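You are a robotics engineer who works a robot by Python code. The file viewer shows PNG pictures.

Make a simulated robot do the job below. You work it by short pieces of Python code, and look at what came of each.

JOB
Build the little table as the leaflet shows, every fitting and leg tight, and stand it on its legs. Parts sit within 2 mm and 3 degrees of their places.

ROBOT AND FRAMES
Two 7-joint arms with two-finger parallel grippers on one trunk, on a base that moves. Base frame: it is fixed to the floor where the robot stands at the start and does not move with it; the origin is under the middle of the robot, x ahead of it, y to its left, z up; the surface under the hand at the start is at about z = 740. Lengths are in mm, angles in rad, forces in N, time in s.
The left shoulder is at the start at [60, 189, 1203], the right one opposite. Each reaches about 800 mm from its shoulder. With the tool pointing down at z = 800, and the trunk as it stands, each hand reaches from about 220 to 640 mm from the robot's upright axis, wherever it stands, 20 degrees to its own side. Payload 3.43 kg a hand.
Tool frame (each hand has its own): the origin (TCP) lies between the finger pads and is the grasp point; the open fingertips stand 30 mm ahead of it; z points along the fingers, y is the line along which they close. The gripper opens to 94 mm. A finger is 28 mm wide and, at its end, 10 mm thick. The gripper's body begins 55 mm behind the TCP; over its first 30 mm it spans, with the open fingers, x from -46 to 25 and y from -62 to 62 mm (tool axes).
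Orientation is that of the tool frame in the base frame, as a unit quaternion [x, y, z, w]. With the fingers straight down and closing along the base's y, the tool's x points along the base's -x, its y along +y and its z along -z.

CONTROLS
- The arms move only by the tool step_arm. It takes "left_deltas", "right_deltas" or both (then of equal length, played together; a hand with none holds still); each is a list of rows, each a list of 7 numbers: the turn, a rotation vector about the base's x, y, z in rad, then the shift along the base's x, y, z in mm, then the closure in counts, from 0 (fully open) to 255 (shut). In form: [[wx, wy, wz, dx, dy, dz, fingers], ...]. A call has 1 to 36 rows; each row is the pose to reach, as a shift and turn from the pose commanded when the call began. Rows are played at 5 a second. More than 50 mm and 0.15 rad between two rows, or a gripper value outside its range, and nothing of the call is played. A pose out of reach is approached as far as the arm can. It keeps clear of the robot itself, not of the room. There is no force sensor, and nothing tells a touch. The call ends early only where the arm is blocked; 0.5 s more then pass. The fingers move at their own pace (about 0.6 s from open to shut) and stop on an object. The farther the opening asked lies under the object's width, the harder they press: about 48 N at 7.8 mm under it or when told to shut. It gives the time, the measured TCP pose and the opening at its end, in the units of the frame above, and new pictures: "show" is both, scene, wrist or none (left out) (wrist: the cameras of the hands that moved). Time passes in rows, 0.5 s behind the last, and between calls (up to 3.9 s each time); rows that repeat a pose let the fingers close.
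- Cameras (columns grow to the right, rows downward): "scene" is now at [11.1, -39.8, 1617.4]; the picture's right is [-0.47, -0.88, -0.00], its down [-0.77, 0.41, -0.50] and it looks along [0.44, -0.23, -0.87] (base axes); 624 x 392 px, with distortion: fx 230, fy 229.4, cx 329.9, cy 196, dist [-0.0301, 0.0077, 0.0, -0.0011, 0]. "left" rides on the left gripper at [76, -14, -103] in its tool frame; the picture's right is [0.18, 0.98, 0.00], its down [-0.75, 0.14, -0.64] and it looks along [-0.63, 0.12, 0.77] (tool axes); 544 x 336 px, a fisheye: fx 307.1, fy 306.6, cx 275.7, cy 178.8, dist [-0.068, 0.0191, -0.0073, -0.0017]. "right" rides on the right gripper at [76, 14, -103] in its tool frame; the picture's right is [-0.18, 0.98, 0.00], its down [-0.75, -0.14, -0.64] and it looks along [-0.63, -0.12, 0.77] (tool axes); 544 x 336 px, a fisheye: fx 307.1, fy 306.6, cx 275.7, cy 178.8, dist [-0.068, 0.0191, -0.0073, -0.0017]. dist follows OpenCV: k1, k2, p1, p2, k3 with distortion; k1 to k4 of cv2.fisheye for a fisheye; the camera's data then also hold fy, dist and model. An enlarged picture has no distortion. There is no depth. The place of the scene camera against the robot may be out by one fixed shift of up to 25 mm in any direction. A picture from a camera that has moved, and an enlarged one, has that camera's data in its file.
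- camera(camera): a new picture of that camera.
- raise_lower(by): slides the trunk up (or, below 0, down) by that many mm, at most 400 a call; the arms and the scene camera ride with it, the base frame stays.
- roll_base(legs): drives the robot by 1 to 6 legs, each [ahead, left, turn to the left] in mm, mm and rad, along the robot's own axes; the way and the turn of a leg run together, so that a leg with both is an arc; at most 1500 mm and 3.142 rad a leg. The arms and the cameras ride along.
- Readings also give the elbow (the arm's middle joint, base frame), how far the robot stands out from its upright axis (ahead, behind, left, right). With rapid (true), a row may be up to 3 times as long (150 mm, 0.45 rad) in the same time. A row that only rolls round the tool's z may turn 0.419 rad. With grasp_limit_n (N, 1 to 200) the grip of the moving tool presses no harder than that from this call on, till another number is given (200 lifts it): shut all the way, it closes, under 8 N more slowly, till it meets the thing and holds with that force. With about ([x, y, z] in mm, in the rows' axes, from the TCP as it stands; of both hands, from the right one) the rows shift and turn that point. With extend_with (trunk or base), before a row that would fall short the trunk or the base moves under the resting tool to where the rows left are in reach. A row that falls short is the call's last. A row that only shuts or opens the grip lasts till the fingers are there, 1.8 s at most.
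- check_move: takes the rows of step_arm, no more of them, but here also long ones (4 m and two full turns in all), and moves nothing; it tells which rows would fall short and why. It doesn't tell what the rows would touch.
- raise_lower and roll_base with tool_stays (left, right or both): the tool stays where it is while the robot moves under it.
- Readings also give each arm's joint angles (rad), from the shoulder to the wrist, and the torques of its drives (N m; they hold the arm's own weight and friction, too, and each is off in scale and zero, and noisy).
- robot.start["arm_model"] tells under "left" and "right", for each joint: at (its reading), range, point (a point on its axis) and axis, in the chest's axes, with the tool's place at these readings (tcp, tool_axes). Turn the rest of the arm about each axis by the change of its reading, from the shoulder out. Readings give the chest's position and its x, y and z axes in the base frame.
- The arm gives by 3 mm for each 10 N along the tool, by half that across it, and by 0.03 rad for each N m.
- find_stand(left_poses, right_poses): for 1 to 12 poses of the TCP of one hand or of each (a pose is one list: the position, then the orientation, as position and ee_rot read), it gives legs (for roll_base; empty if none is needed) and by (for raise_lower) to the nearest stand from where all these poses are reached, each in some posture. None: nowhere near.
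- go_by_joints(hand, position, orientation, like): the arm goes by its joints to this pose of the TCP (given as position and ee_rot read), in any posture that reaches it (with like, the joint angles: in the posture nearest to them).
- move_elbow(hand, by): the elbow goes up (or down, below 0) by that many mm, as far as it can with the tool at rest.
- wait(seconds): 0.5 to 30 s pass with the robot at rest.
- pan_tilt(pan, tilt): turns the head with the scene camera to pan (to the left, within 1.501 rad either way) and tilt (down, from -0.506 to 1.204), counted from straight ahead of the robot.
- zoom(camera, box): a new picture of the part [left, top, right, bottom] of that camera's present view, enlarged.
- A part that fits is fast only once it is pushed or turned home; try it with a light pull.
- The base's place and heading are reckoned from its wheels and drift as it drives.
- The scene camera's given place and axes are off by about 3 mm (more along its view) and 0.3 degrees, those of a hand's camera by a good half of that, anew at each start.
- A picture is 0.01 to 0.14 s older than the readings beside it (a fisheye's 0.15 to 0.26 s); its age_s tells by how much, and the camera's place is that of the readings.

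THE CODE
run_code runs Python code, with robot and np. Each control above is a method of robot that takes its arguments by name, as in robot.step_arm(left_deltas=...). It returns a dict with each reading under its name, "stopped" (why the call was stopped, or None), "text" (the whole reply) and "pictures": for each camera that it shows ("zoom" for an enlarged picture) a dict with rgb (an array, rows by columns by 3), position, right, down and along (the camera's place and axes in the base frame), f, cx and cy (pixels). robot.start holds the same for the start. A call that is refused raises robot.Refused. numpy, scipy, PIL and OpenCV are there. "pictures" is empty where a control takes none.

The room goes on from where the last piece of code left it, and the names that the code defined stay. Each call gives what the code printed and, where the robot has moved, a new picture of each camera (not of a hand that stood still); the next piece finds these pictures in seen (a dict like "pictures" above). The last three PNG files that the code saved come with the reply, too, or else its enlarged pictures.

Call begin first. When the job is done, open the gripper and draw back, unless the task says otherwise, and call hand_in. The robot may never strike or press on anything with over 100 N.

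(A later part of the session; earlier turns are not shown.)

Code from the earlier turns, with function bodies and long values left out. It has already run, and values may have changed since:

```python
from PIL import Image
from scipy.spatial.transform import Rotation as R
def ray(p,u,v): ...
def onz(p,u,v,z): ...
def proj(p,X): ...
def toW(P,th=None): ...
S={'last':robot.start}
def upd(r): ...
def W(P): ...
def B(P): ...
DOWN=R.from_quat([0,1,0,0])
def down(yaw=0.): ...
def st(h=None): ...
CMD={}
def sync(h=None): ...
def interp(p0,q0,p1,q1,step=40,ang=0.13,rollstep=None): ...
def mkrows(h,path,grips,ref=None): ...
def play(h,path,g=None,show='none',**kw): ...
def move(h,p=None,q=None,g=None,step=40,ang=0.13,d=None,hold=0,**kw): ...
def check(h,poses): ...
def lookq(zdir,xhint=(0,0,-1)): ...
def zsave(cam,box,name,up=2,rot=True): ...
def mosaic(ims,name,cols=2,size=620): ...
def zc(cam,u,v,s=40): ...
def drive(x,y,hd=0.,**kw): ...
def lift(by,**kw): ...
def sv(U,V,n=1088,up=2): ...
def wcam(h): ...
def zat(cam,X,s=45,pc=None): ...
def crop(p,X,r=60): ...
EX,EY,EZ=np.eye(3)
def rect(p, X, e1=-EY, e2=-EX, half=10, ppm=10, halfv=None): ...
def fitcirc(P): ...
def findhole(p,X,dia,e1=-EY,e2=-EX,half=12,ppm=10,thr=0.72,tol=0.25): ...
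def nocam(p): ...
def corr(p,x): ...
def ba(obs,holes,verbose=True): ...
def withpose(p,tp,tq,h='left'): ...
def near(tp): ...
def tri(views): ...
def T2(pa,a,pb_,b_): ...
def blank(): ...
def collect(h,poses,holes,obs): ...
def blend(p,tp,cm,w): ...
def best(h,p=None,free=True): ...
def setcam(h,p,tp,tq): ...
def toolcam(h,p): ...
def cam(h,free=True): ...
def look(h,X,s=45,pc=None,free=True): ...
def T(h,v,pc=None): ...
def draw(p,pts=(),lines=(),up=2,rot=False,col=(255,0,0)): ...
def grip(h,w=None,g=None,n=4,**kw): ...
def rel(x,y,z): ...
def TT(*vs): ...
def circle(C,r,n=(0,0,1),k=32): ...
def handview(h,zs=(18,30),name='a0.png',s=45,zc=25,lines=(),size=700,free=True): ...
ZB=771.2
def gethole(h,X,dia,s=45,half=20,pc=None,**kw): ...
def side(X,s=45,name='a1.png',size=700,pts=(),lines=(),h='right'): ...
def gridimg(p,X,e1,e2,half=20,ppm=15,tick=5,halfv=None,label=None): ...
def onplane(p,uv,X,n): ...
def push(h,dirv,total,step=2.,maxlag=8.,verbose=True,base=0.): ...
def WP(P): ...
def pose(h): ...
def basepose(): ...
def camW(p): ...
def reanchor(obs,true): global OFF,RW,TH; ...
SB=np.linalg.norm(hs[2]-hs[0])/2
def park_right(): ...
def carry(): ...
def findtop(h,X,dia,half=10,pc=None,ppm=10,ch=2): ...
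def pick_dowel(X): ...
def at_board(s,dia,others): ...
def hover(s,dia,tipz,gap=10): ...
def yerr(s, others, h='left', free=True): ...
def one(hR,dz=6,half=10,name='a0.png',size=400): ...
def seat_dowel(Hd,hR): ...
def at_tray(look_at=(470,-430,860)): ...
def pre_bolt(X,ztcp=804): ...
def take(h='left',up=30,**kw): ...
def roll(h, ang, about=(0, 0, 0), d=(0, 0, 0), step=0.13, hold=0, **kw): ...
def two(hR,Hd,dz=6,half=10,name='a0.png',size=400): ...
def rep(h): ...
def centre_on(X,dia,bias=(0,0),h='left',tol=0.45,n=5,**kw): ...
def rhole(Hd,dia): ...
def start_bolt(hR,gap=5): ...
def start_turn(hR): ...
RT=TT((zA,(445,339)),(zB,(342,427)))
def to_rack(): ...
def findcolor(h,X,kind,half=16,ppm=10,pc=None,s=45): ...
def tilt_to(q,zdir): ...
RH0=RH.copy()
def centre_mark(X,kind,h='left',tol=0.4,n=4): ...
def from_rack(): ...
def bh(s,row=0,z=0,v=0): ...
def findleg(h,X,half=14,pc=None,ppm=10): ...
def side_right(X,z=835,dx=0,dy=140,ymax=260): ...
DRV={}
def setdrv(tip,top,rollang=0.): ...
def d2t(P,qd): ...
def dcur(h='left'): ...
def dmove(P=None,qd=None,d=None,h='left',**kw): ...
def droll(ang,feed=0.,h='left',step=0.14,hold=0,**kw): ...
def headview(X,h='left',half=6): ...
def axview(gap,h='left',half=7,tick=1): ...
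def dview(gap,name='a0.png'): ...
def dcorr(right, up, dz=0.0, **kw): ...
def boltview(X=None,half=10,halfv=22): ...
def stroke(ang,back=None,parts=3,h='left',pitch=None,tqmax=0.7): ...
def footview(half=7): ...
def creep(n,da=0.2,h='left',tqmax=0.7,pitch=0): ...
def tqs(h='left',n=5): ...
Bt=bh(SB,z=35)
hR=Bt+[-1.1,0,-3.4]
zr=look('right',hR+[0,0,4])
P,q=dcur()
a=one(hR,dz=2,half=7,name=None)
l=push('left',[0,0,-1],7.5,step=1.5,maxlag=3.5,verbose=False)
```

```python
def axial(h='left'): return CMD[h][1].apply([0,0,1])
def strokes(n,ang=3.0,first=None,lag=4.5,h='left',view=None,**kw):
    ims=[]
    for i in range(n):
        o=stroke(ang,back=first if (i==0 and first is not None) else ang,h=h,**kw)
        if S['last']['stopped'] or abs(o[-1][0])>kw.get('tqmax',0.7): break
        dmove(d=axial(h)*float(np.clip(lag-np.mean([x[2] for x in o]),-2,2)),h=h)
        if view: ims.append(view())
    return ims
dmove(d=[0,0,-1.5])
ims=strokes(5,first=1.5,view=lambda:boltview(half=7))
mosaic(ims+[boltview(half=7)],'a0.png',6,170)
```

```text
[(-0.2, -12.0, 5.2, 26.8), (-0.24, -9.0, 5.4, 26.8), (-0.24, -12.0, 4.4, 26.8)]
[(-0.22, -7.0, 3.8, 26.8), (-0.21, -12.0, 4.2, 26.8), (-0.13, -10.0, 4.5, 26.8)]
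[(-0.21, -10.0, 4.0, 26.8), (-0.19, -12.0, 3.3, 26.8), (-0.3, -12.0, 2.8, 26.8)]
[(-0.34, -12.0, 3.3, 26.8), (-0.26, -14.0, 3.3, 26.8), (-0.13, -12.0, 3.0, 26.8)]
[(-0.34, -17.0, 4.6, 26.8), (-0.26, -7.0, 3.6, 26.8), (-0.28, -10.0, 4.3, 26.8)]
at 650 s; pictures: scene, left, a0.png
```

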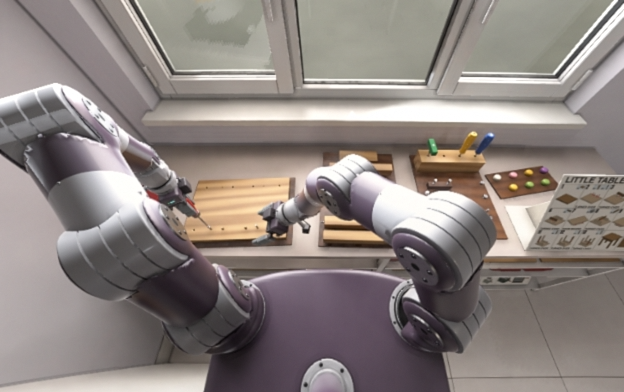

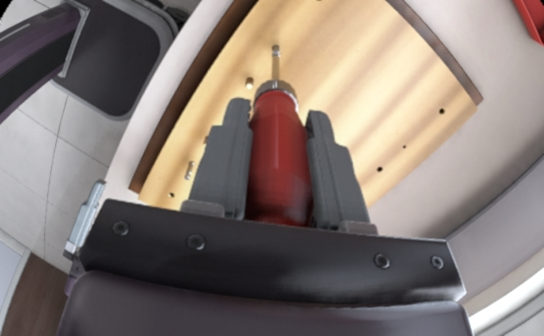

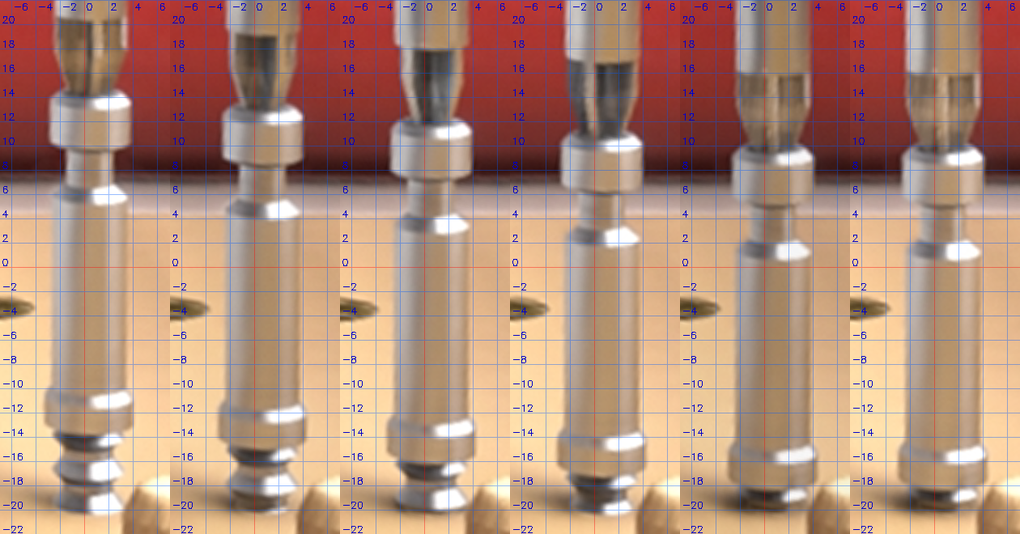

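```python
strokes(1,ang=2.6,first=3.0,lag=5)
droll(-2.8); dmove(d=[0,0,-3.5],step=2); rep('left')
hRf=hR-[0,0,7.2]; ims=[]
for i in range(16):
    r=droll(0.14,0.06); h='left'
    rv=(CMD[h][1].inv()*pose(h)[1]).as_rotvec()[2]; lag=(CMD[h][0]-pose(h)[0])@axial()
    print('%d tq %.2f rot %d lag %.1f w %.1f'%(i,r[h+'_joint torques'][6],rv*1000,lag,r[h+'_grip_width']),r[h+'_joint torques'][1:3])
    ims.append(one(hRf,dz=2,half=7,name=None))
    if r['stopped'] or abs(r[h+'_joint torques'][6])>0.9: break
mosaic(ims[-11:]+[footview()],'a0.png',6,200)
```

```text
[(-0.27, -13.0, 2.8, 26.8), (-0.32, -8.0, 3.7, 26.8), (-0.37, -15.0, 2.7, 26.8)]
p [442.9 479.5 945.5] err [2.4 0.1 6.4] rot(tool) [4. 4. 3.] j7 1.429 tq7 0.01 w 26.7
0 tq -0.18 rot -3 lag 6.3 w 26.8 [-5.76, -4.69]
1 tq -0.05 rot -14 lag 6.3 w 26.7 [-5.46, -5.06]
2 tq -0.41 rot -14 lag 6.1 w 26.7 [-5.5, -5.0]
3 tq -0.32 rot -18 lag 6.1 w 26.7 [-5.44, -5.28]
4 tq -0.39 rot -9 lag 5.6 w 26.7 [-5.13, -4.97]
5 tq -0.20 rot -9 lag 5.5 w 26.8 [-5.97, -4.93]
6 tq -0.33 rot -11 lag 5.4 w 26.8 [-5.36, -4.77]
7 tq -0.44 rot -10 lag 5.3 w 26.8 [-5.82, -5.22]
8 tq -0.44 rot -14 lag 7.1 w 26.8 [-4.89, -4.92]
9 tq -0.33 rot -15 lag 7.1 w 26.7 [-5.97, -4.94]
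10 tq -0.31 rot -15 lag 6.9 w 26.8 [-5.4, -5.07]
11 tq -0.40 rot -17 lag 6.9 w 26.8 [-5.62, -5.38]
12 tq -0.43 rot -13 lag 5.2 w 26.8 [-5.22, -5.27]
13 tq -0.45 rot -16 lag 5.4 w 26.8 [-5.45, -5.02]
14 tq -0.42 rot -18 lag 5.3 w 26.8 [-5.46, -5.74]
15 tq -0.34 rot -15 lag 5.2 w 26.8 [-5.5, -5.12]
at 675 s; pictures: scene, left, a0.png
```

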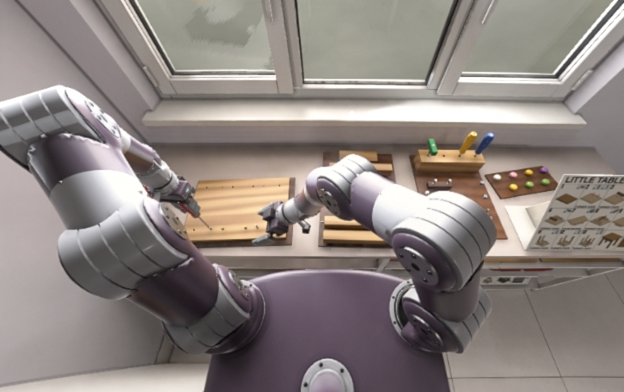

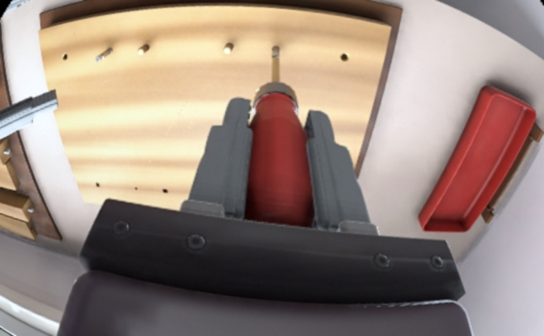

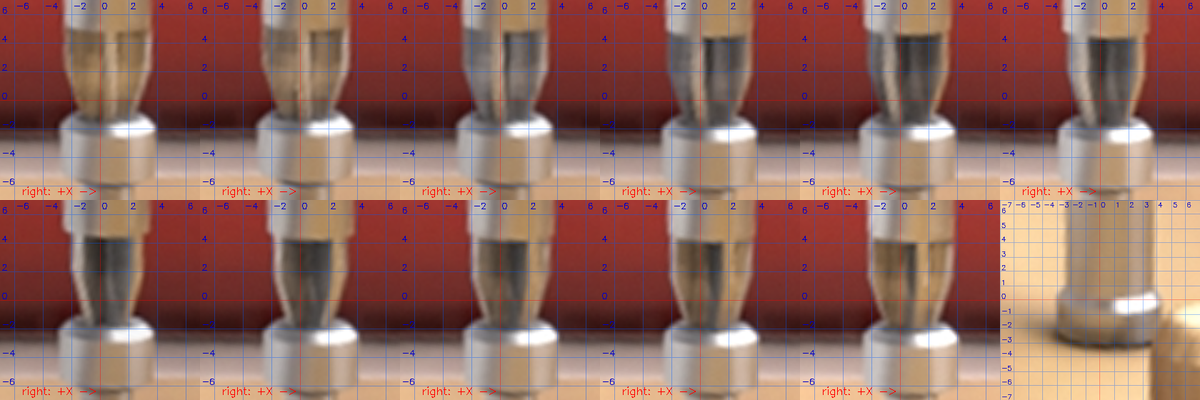

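```python
def nip(n,da=0.1,view=None,h='left',tqmax=1.2,feed=0.04):
    ims=[]
    for i in range(n):
        r=droll(da,feed,h=h)
        rv=(CMD[h][1].inv()*pose(h)[1]).as_rotvec()[2]; lag=(CMD[h][0]-pose(h)[0])@axial(h)
        print('%d tq %.2f rot %d lag %.1f w %.1f'%(i,r[h+'_joint torques'][6],rv*1000,lag,r[h+'_grip_width']),r[h+'_joint torques'][1:3])
        if view: ims.append(view())
        if r['stopped'] or abs(r[h+'_joint torques'][6])>tqmax or rv<-0.045: break
    return ims
dmove(d=[0,0,-3.5],step=2)
ims=nip(9,view=lambda:one(hRf,dz=2,half=7,name=None))
mosaic(ims[-11:]+[footview()],'a0.png',5,220)
```

```text
0 tq -0.15 rot -9 lag 9.2 w 26.7 [-4.55, -2.85]
1 tq -0.46 rot -13 lag 8.8 w 26.7 [-3.74, -3.15]
2 tq -0.47 rot -13 lag 8.6 w 26.7 [-4.0, -2.86]
3 tq -0.32 rot -12 lag 8.6 w 26.7 [-3.93, -3.22]
4 tq -0.46 rot -14 lag 8.6 w 26.7 [-4.21, -3.07]
5 tq -0.45 rot -15 lag 8.6 w 26.7 [-4.3, -3.09]
6 tq -0.31 rot -13 lag 8.8 w 26.7 [-5.09, -3.74]
7 tq -0.34 rot -8 lag 8.7 w 26.8 [-4.04, -3.74]
8 tq -0.05 rot -12 lag 7.7 w 26.8 [-5.21, -3.77]
at 681 s; pictures: scene, left, a0.png
```

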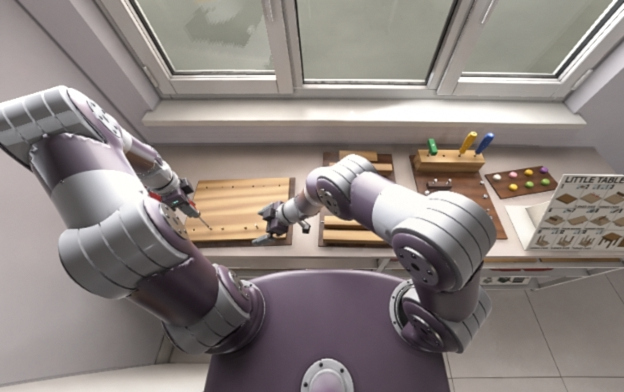

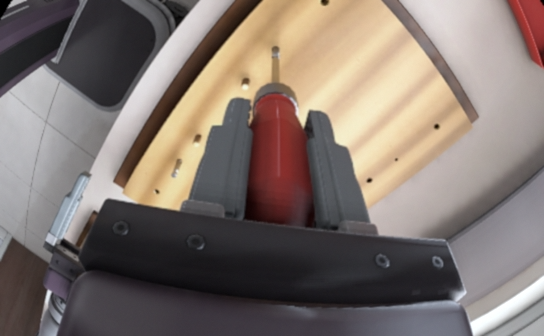

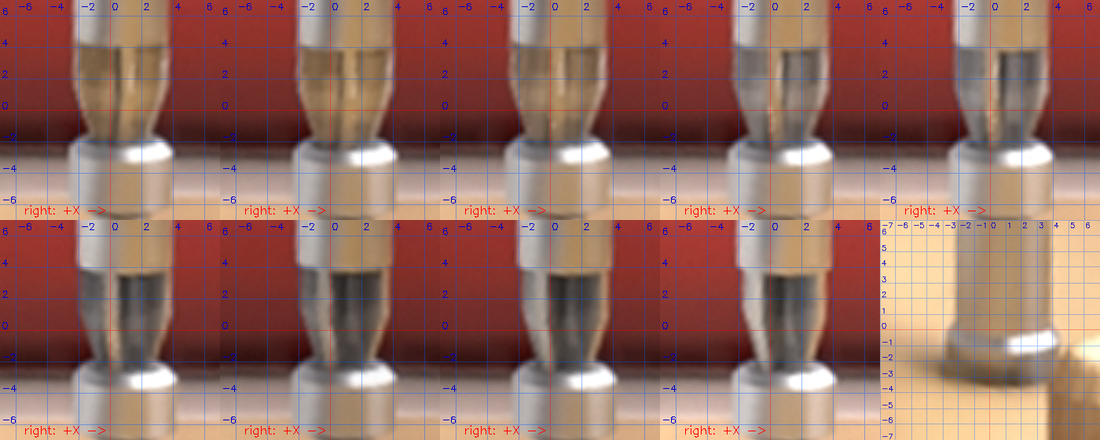

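```python
droll(-2.4); dmove(d=[0,0,-1])
ims=nip(12,view=lambda:one(hRf,dz=2,half=7,name=None))
mosaic(ims[-11:]+[footview()],'a0.png',6,200)
```

```text
0 tq -0.03 rot 0 lag 7.9 w 26.7 [-4.55, -4.23]
1 tq -0.42 rot -10 lag 8.0 w 26.7 [-4.57, -4.13]
2 tq 0.01 rot -12 lag 7.8 w 26.7 [-4.1, -3.74]
3 tq -0.33 rot -10 lag 7.5 w 26.7 [-4.71, -4.19]
4 tq -0.53 rot -17 lag 7.5 w 26.7 [-4.33, -3.78]
5 tq -0.64 rot -24 lag 7.4 w 26.7 [-4.31, -3.77]
6 tq -0.65 rot -19 lag 7.2 w 26.8 [-3.79, -3.37]
7 tq -0.12 rot -21 lag 8.1 w 26.8 [-4.94, -4.42]
8 tq -0.08 rot -17 lag 8.7 w 26.7 [-5.39, -4.92]
STOPPED stopped in row 1 (left hand): the arm was blocked; the commanded pose is now the measured one
9 tq -0.07 rot 0 lag 0.0 w 26.8 [-9.12, -9.39]
at 692 s; pictures: scene, left, a0.png
```

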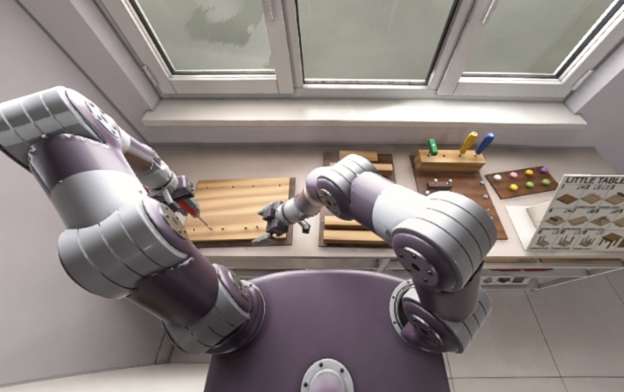

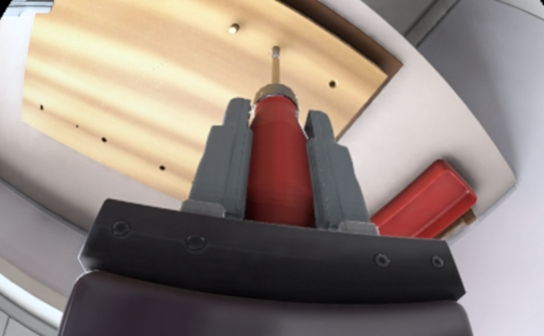

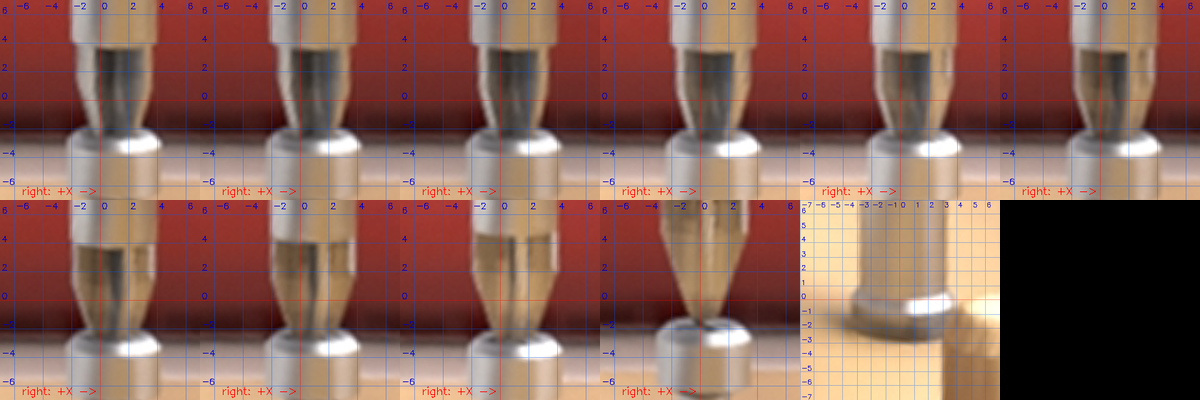

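```python
move('left',d=[0,0,2],hold=1)
droll(-0.33,hold=1)
hR=hRf.copy()
print(pose('left')[0][2]-(ZB+27.4))
dview(2)
```

```text
143.69999999999993
at 694 s; pictures: scene, left, a0.png
```

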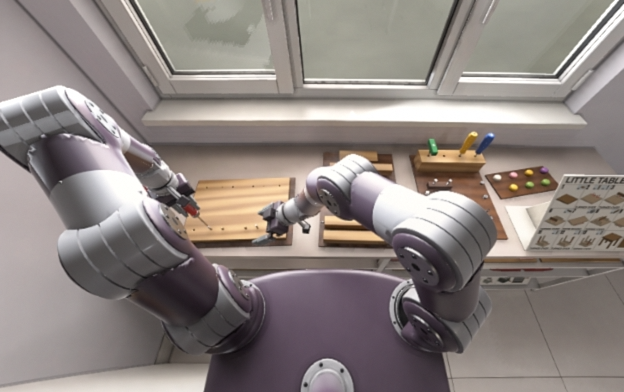

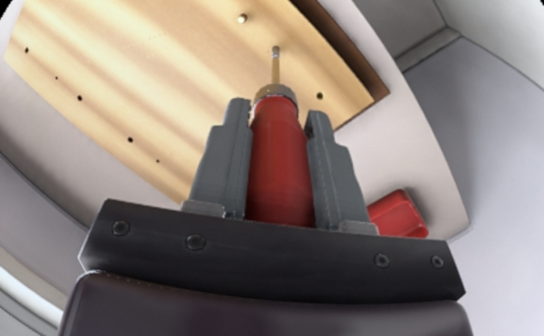

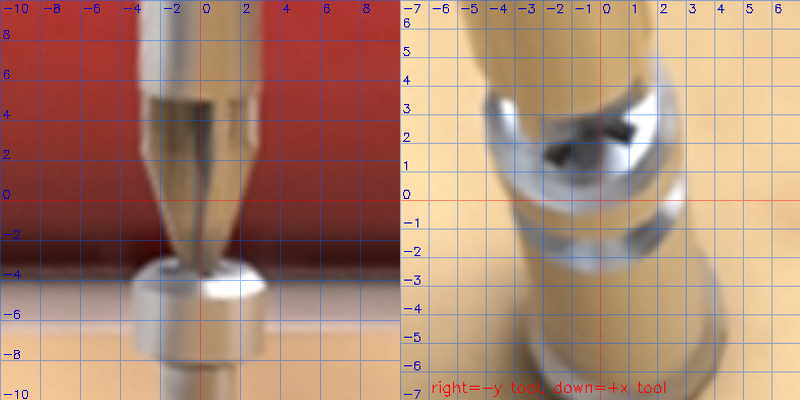

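```python
setdrv([1.8,-0.25,143.7],[1.3,0.0,-47],0.05)
droll(-0.25,5,step=0.06); rep('left'); a=one(hR,dz=2,half=7,name=None)
l=push('left',[0,0,-1],18,step=2,maxlag=10,verbose=False); print(np.round(l,1)); rep('left'); print(S['last']['left_joint torques'])
mosaic([a,one(hR,dz=2,half=7,name=None)],'a0.png',3,300)
```

```text
p [445.3 481.3 940.1] err [-0.1  0.6 -0.5] rot(tool) [-0. -0.  7.] j7 0.309 tq7 0.01 w 26.7
[ 1.5  3.4  5.4  8.   9.7  9.9 11.6]
p [445.8 481.2 938.2] err [ 0.3  0.5 11.6] rot(tool) [-5. -7.  5.] j7 0.318 tq7 -0.03 w 26.7
[0.02, -0.07, 0.8, -0.13, -0.07, -1.59, -0.03]
at 698 s; pictures: scene, left, a0.png
```

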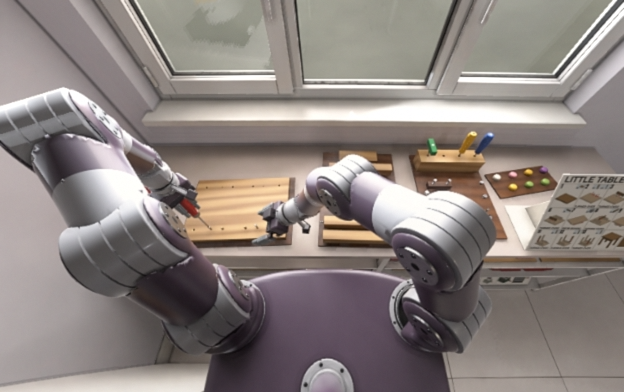

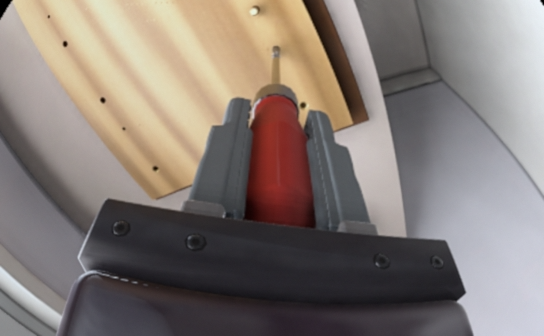

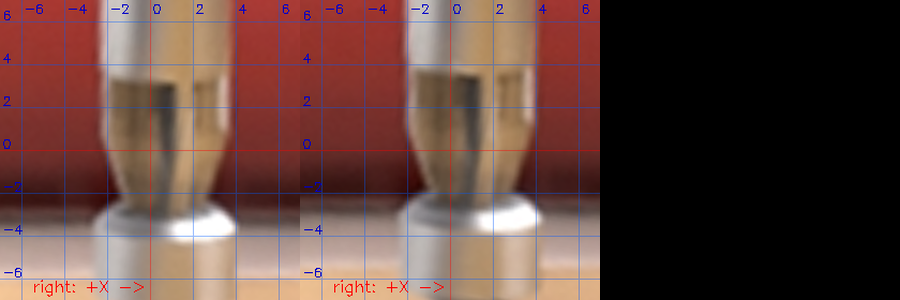

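```python
def nip(n,da=0.1,view=None,h='left',tqmax=0.9,rotmax=0.032,feed=0.04):
    ims=[]
    for i in range(n):
        r=droll(da,feed,h=h)
        rv=(CMD[h][1].inv()*pose(h)[1]).as_rotvec()[2]; lag=(CMD[h][0]-pose(h)[0])@axial(h)
        print('%d tq %.2f rot %d lag %.1f w %.1f'%(i,r[h+'_joint torques'][6],rv*1000,lag,r[h+'_grip_width']),r[h+'_joint torques'][1:3])
        if view: ims.append(view())
        if r['stopped'] or abs(r[h+'_joint torques'][6])>tqmax or rv<-rotmax: break
    return ims
ims=nip(9,0.04,view=lambda:one(hRf,dz=2,half=7,name=None),tqmax=0.85,rotmax=0.03)
mosaic(ims+[footview() if False else ims[-1]],'a0.png',5,200)
```

```text
0 tq 0.04 rot 5 lag 11.2 w 26.7 [-0.13, 0.55]
1 tq -0.01 rot -3 lag 11.3 w 26.7 [-1.47, -0.58]
2 tq 0.05 rot -1 lag 11.5 w 26.7 [-1.57, -0.13]
3 tq -0.01 rot 1 lag 11.2 w 26.7 [-1.3, -0.53]
4 tq 0.00 rot 0 lag 11.4 w 26.7 [-0.16, 0.56]
5 tq -0.05 rot 1 lag 11.2 w 26.7 [-2.32, -0.81]
6 tq -0.26 rot -12 lag 9.7 w 26.7 [-2.68, -2.22]
7 tq -0.58 rot -34 lag 11.4 w 26.7 [-2.11, -1.16]
at 703 s; pictures: scene, left, a0.png
```

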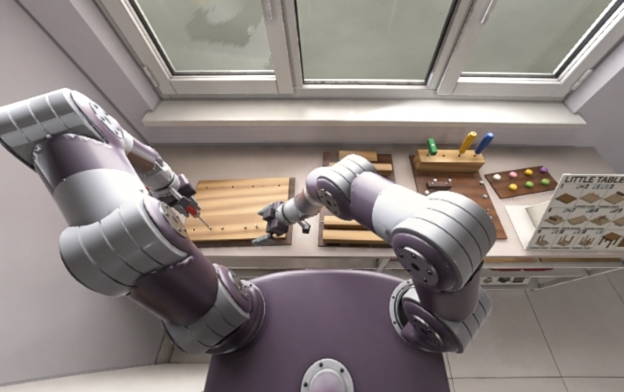

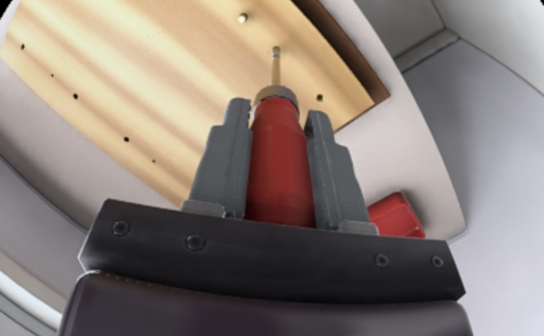

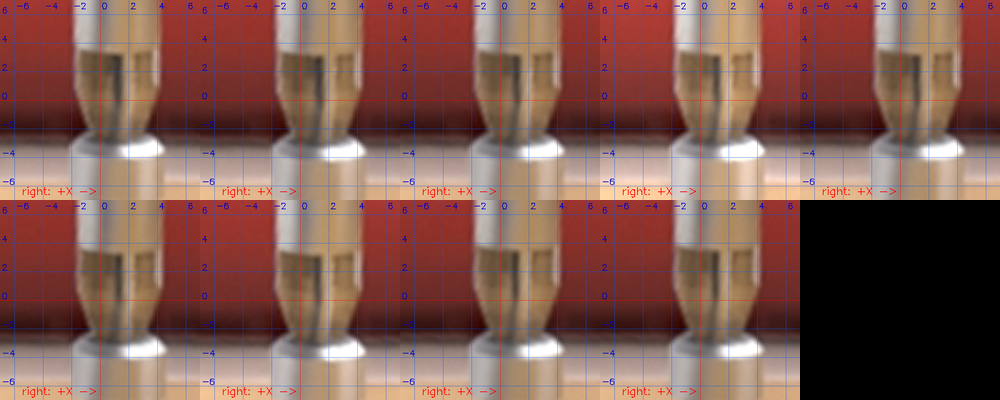

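```python
ims=nip(3,0.03,view=lambda:one(hRf,dz=2,half=7,name=None),tqmax=1.0,rotmax=0.045)
mosaic(ims,'a0.png',5,240)
```

```text
0 tq -0.78 rot -30 lag 11.4 w 26.7 [-1.9, -1.42]
1 tq -0.67 rot -26 lag 11.4 w 26.8 [-2.13, -1.07]
2 tq -1.19 rot -34 lag 11.5 w 27.1 [-1.14, -0.76]
at 705 s; pictures: scene, left, a0.png
```

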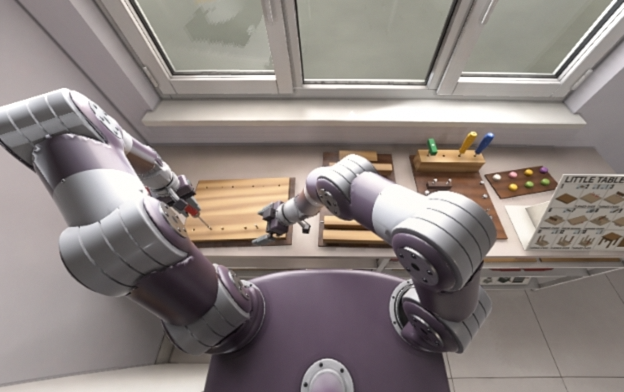

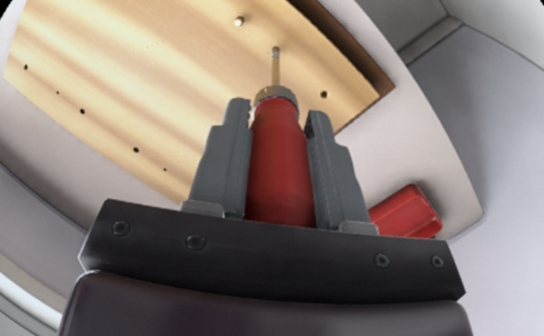

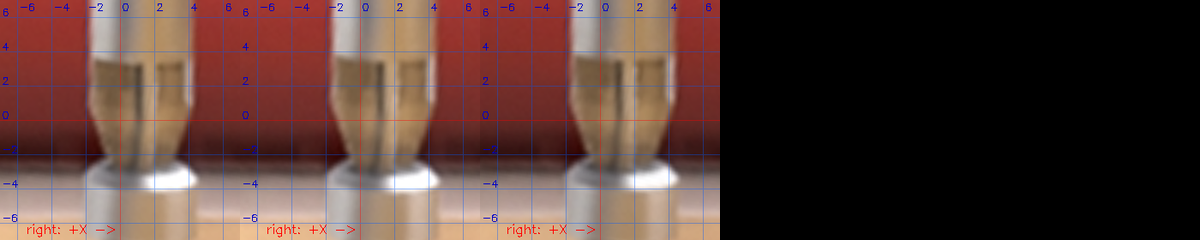

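```python
def dyaw(): return R.from_matrix(dcur()[1].as_matrix()@DOWN.as_matrix().T).as_rotvec()[2]
droll(-0.05); y2=dyaw(); print('yaw',y2)
dmove(d=[0,0,11],step=3); dmove(d=[0,0,22],step=5,hold=1); rep('left')
Bt=bh(SB,z=27.5); im2,_=headview(Bt+[1.4,2,0])
zr=look('right',hR-[0,0,14]); a=gridimg(zr,hR-[0,0,14],EX,-EZ,7,20,1,halfv=17)
dmove(d=[0,0,10])
Bt=bh(-SB,z=28)
side_right(Bt,z=855,dx=-15)
dmove(Bt+[1.4,2,12],down(y2),hold=2)
hR=Bt+[-1.2,0,-2]
im3,_=headview(Bt+[1.4,2,0])
zr=look('right',hR-[0,0,14]); b_=gridimg(zr,hR-[0,0,14],EX,-EZ,7,20,1,halfv=17)
mosaic([a,b_],'a1.png',2,280)
mosaic([im2,im3,one(hR,dz=6,name=None),axview(12)],'a0.png',4,300)
```

```text
yaw 0.5796191395961272
p [446.8 480.8 958.7] err [ 0.9  0.4 -0.5] rot(tool) [-5. -7.  8.] j7 -0.049 tq7 -0.03 w 27.1
at 712 s; pictures: scene, right, left, a1.png, a0.png
```

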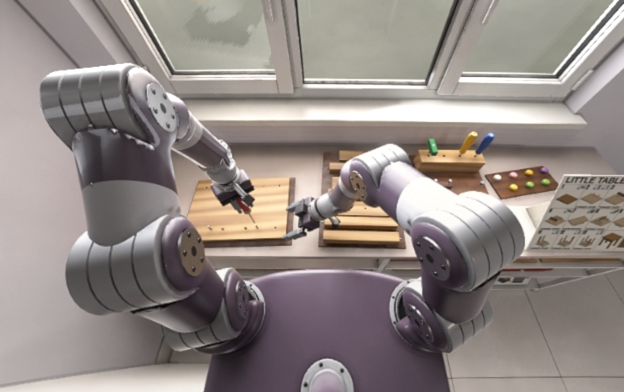

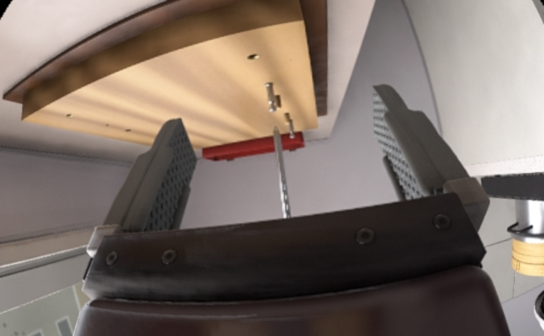

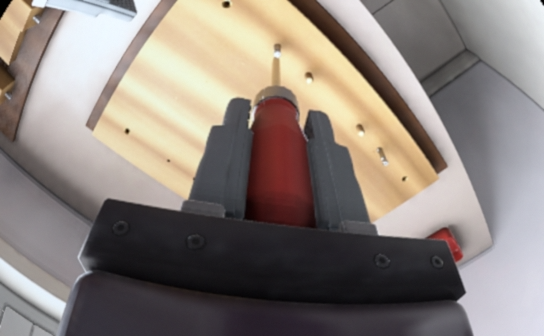

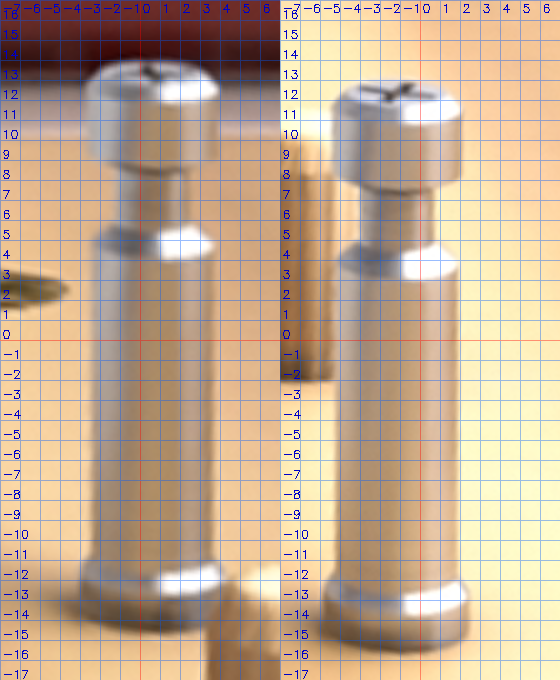

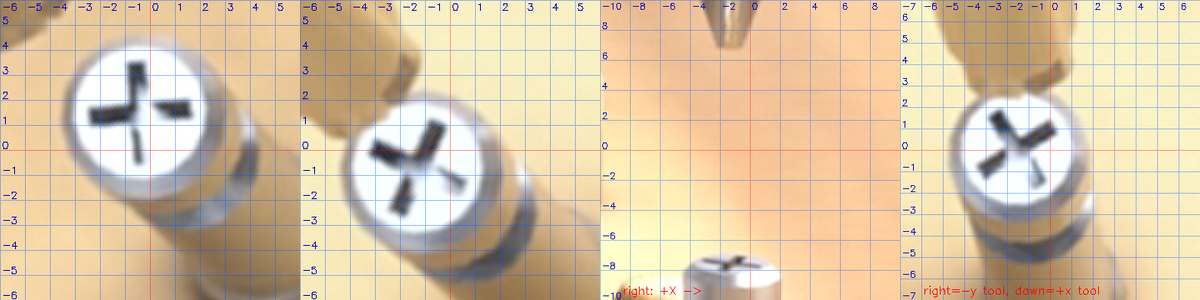

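```python
setdrv([1.8,-0.25,141.5],[1.3,0.0,-49],0.05)
hR=hR+[-1.3,0,-1.7]
dcorr(-1.3,0.6,0); dmove(d=[0,0,-10],qd=down(0.1),step=3,hold=2); dview(4.7)
```

```text
at 714 s; pictures: scene, left, a0.png
```

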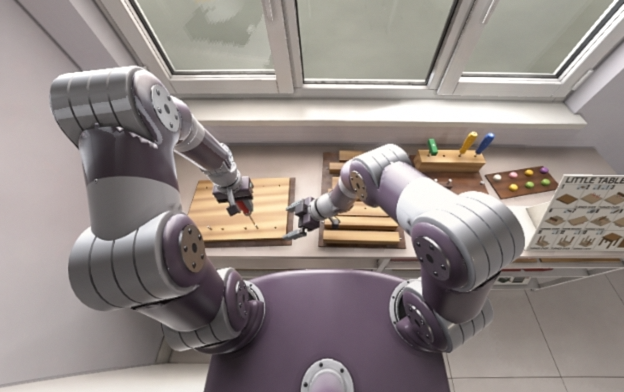

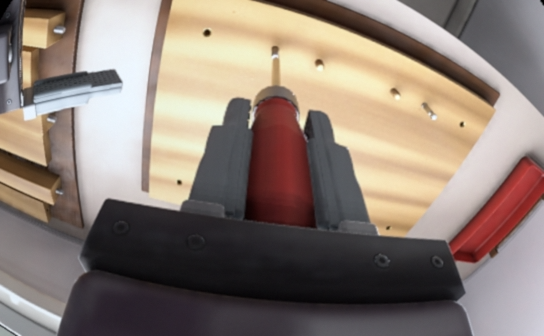

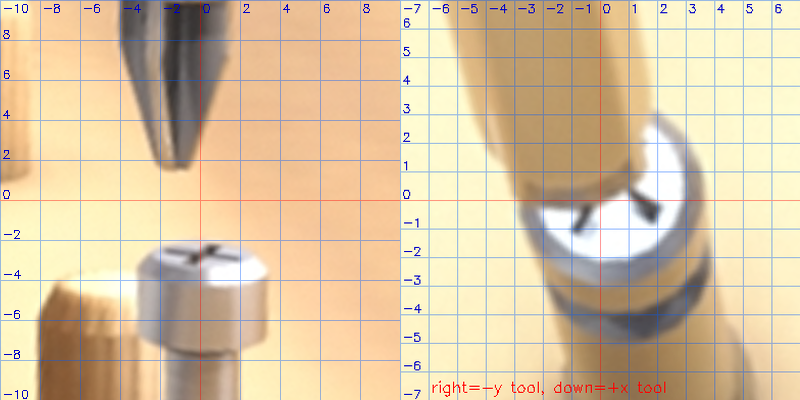

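```python
dcorr(0.7,1.1,3,step=1.5)
a=one(hR,dz=2,half=7,name=None); a2=axview(1.5)
l=push('left',[0,0,-1],7.5,step=1.5,maxlag=2.5,verbose=False); print(np.round(l,1)); rep('left')
mosaic([a,a2,one(hR,dz=2,half=7,name=None),axview(0)],'a0.png',4,280)
```

```text
[-2.6 -2.8 -1.3  0.1  1.7]
p [453.2 309.2 936.1] err [ 0.7 -0.   1.7] rot(tool) [-4. -2.  8.] j7 -0.068 tq7 0.02 w 27.1
at 718 s; pictures: scene, left, a0.png
```

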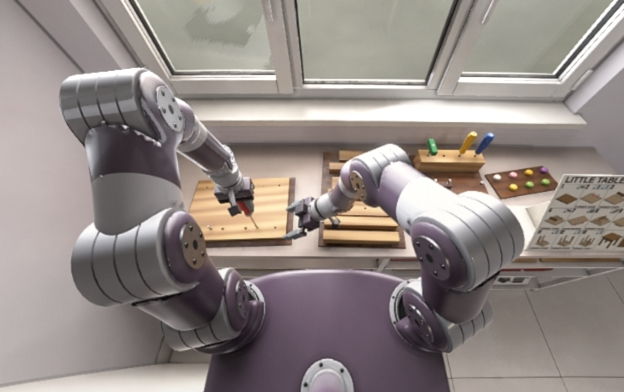

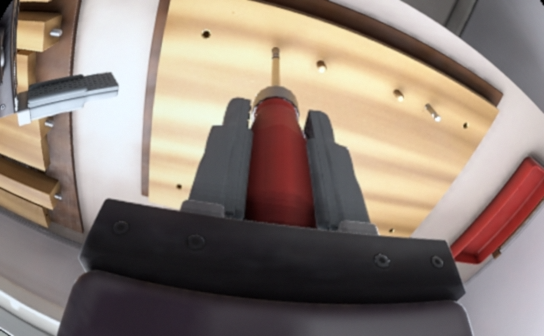

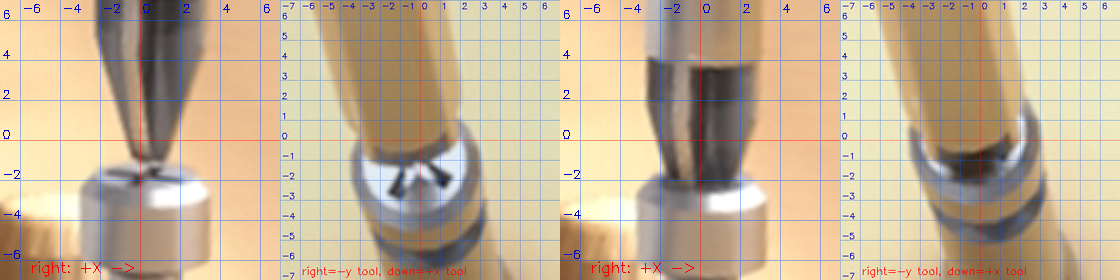

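```python
l=push('left',[0,0,-1],14,step=2,maxlag=9.5,verbose=False); print(np.round(l,1))
ims=nip(14,0.05,view=lambda:one(hR,dz=2,half=7,name=None),tqmax=0.95,rotmax=0.03)
mosaic(ims[-10:],'a0.png',5,200)
```

```text
[ 3.5  5.4  7.2  9.3 11.2]
0 tq -0.89 rot -28 lag 11.1 w 26.6 [-0.44, 0.06]
1 tq -1.57 rot -37 lag 11.2 w 26.9 [-1.14, 0.04]
at 721 s; pictures: scene, left, a0.png
```

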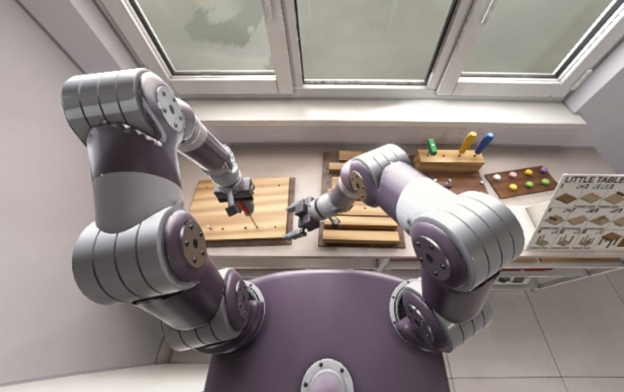

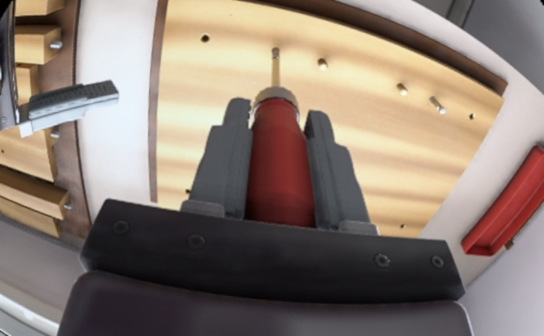

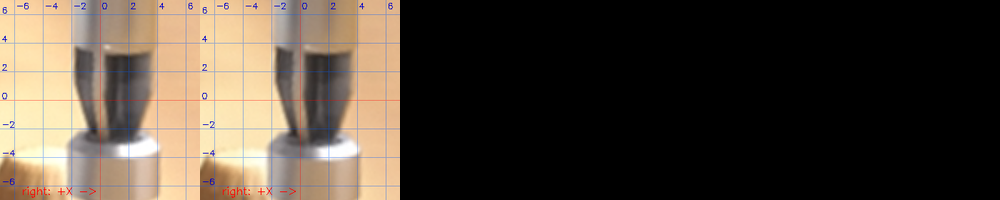

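```python
droll(-0.1); dmove(d=[0,0,11],step=3); dmove(d=[0,0,40],step=10)
move('left',rel(400,200,1030),down(0))
park_right(); lift(1200-S['last']['chest position'][2])
to_rack()
def rack_anchor(show=True):
    move('left',[740,-500,1075],down(0),hold=2)
    pc=cam('left')
    if show: Image.fromarray(gridimg(pc,[770,-475,819],-EY,-EX,170,3,20,halfv=70)).save('a0.png')
    return pc
pc=rack_anchor()
```

```text
at 750 s; pictures: scene, right, left, a0.png
```

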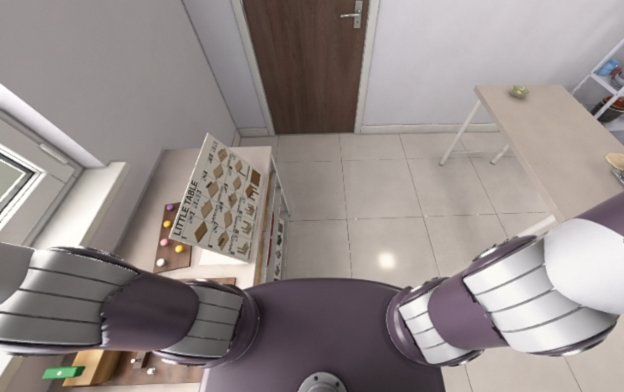

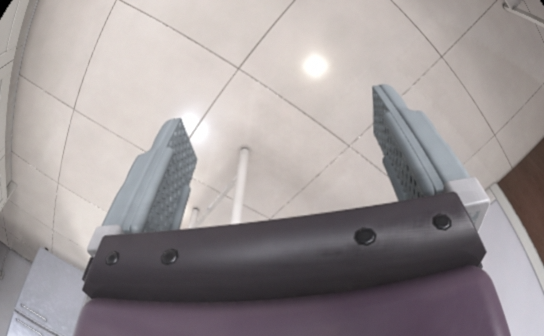

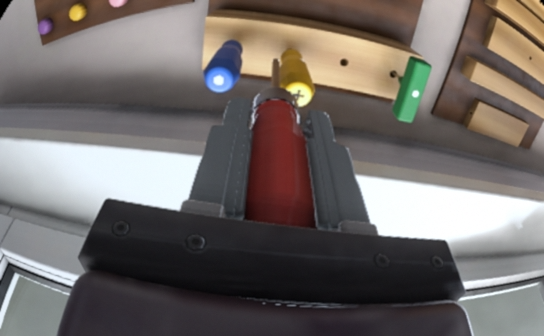

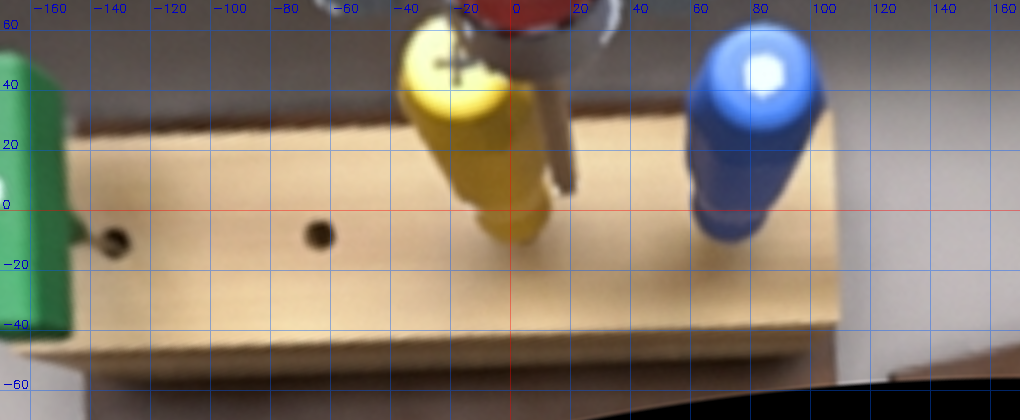

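```python
h1=gethole('left',[762,-411.5,819.2],9.5,pc=pc,thr=0.6)[0]; print(h1)
move('left',d=[-10,0,40])
u=np.array([np.sin(0.033),-np.cos(0.033),0]); u0=np.array([np.sin(0.008),-np.cos(0.008),0])
reanchor([h1,h1+u*1e-2],[RH0,RH0+u0*1e-2])
dmove([735,RH0[1],975],down(0)); dmove([735,RH0[1],900],down(0)); dmove(RH0+[0,0,25],down(0),hold=2)
Hh,z=gethole('left',RH0,9.5,thr=0.6); print(Hh)
Image.fromarray(axview(25,half=14,tick=2)).save('a0.png')
```

```text
[ 762.23 -410.89  819.2 ]
reanchor: angle -0.0250 shift [  6.8 -32.8] res 0.0 base [ 104.37 -395.87   -1.6 ]
[ 770.26 -446.31  819.21]
at 755 s; pictures: scene, left, a0.png
```

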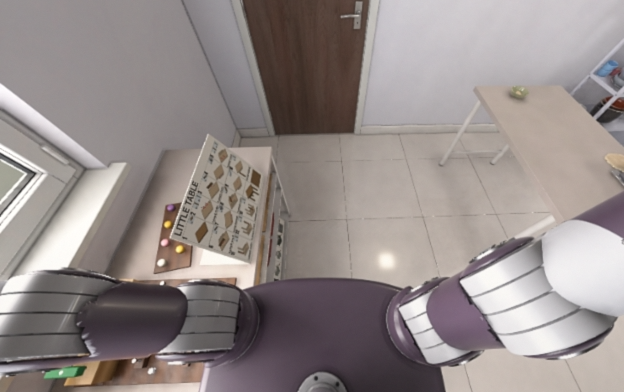

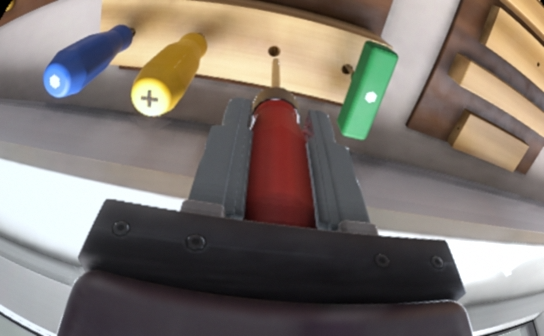

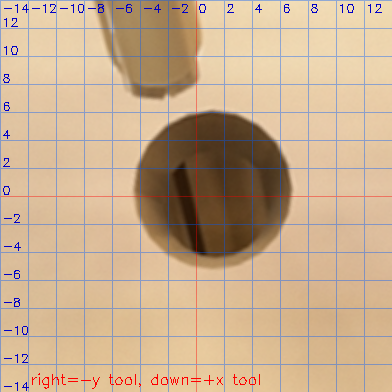

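```python
setdrv([1.8,1.0,141.5],[1.3,0.0,-49],0.05)
def stow(H,yaw=1.571,tipz=754):
    dmove(H+[0,0,20],down(yaw),hold=1)
    a=axview(20,half=14,tick=2)
    dmove(H+[0,0,4],step=8)
    l=push('left',[0,0,-1],24,step=6,maxlag=3.5,verbose=False); print(np.round(l,1))
    if l[-1]>3.5: return a,False
    dmove([*dcur()[0][:2],tipz+8],step=8)
    l=push('left',[0,0,-1],16,step=2,maxlag=2.2,verbose=False); print(np.round(l,1),dcur()[0])
    return a,True
a,ok=stow(Hh)
if ok:
    grip('left',50); move('left',d=[0,0,120],step=20,hold=1)
z=look('left',RT,70)
mosaic([a,np.array(draw(z,[RT],rot=True))],'a0.png',2,400)
```

```text
[-5.5 -0.4  4.2]
at 761 s; pictures: scene, left, a0.png
```

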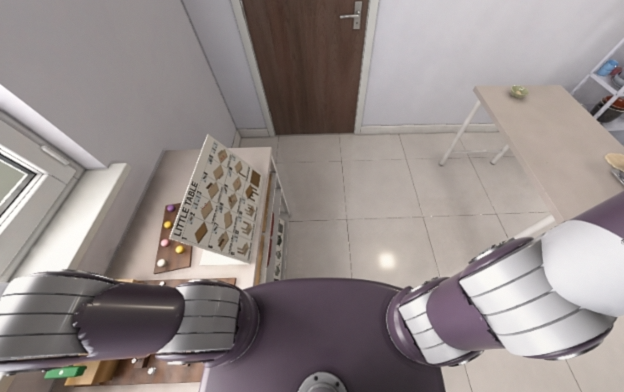

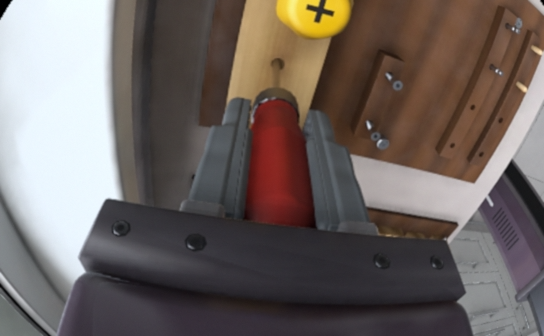

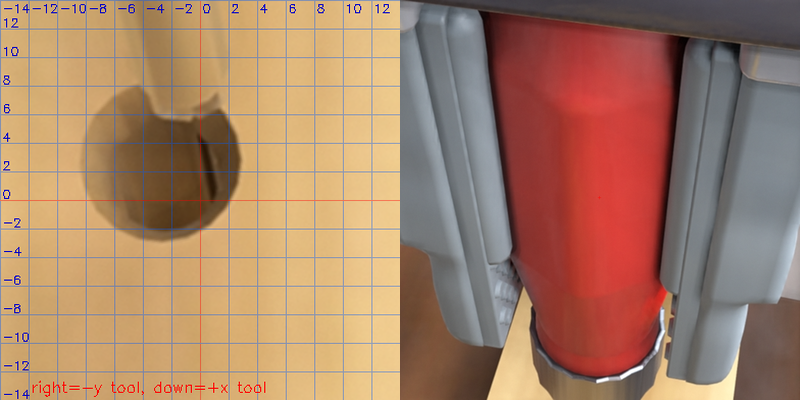

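```python
dmove(d=[0,0,26],step=8,hold=2); rep('left'); print(dcur()[0]); st('left')
def tiperr(H,dia,h='left',thr=0.6):
    pc=cam(h,free=False); z=look(h,H,45,pc); f=findhole(z,H,dia,thr=thr,half=16)
    tp,tq=pc['tool']; P=tp+tq.apply(DRV['tip']); ax=(tq*DRV['R']).apply([0,0,1]); gap=(H[2]-P[2])/ax[2]
    return (None if f is None else f[0]-(P+ax*gap)),gap
e,gap=tiperr(Hh,11); print(e,gap)
Image.fromarray(axview(gap,half=14,tick=2)).save('a0.png')
```

```text
p [ 773.1 -444.9  967.2] err [ 2.7 -0.  -5.5] rot(tool) [-2. -3.  4.] j7 1.592 tq7 -0.01 w 26.7
[ 770.26 -446.31  831.21]
left p [ 773.1 -444.9  967.2] x [0.046, -0.999, -0.005] z [0.003, 0.005, -1.0] grip 26.7 j [1.623, 0.822, 0.265, 1.328, -0.007, 0.723, 1.592]
None 7.022418914064228
at 762 s; pictures: scene, left, a0.png
```

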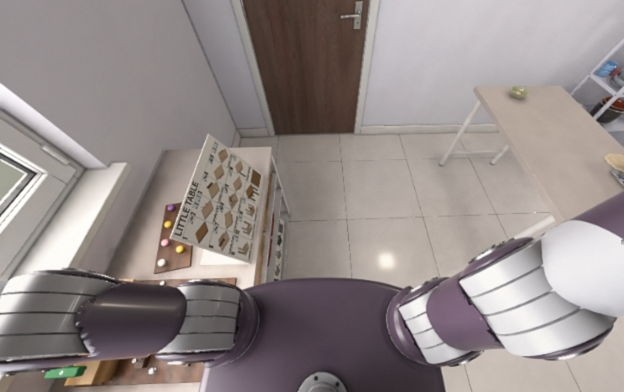

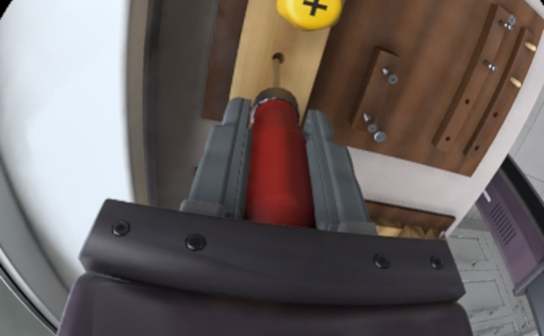

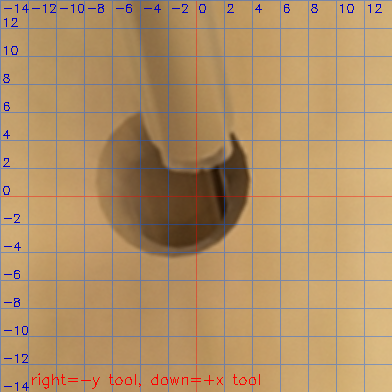

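```python
KNOWN=('clock','left_','right_','trunk travel','robot x','stands out','chest','head pan','left joints allow','right joints allow')
def upd(r):
    if 'left_position' in r:
        S['last']=r
        ex=[l for l in r['text'].split('\n') if l and not l.startswith(KNOWN)]
        if ex: print('NOTE:',ex); r['extra']=ex
    return r
_play=play
def play(h,path,g=None,**kw):
    r=_play(h,path,g,**kw)
    if r.get('extra') and not r['stopped']: print('(resync)'); sync(h)
    return r
sync('left')
dcorr(-1.6,1.0,3)
l=push('left',[0,0,-1],24,step=4,maxlag=3.5,verbose=False); print(np.round(l,1))
if l[-1]<3.5:
    dmove([*dcur()[0][:2],764],step=8)
    l=push('left',[0,0,-1],20,step=2,maxlag=2.2,verbose=False); print(np.round(l,1),dcur()[0]); rep('left')
blank()
```

```text
[ 0.1 -1.1  0.3  0.2 -0.8 -0.4]
[ 0.6  1.8 -0.   1.1  0.7  2.2  4.1] [ 771.01 -444.96  750.  ]
p [ 771.6 -444.3  895.6] err [ 0.1 -0.4  4.1] rot(tool) [ 1.  3. -2.] j7 1.588 tq7 -0.01 w 26.7
at 771 s; pictures: scene, left, n.png
```

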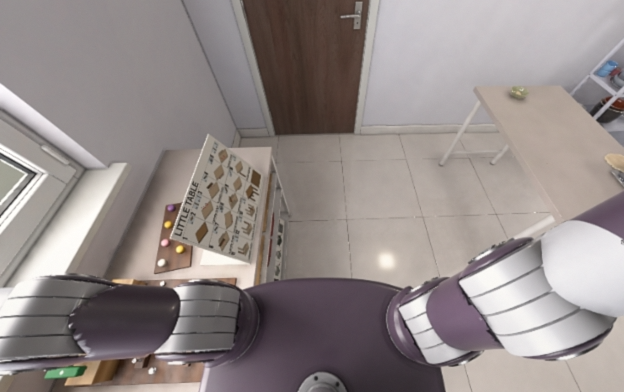

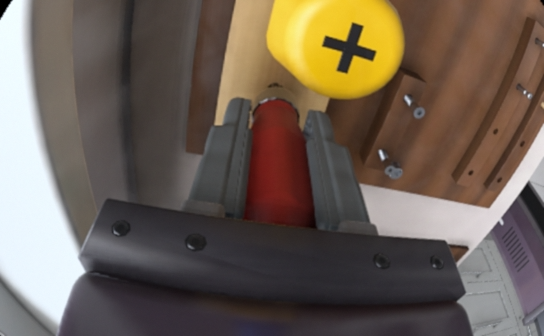

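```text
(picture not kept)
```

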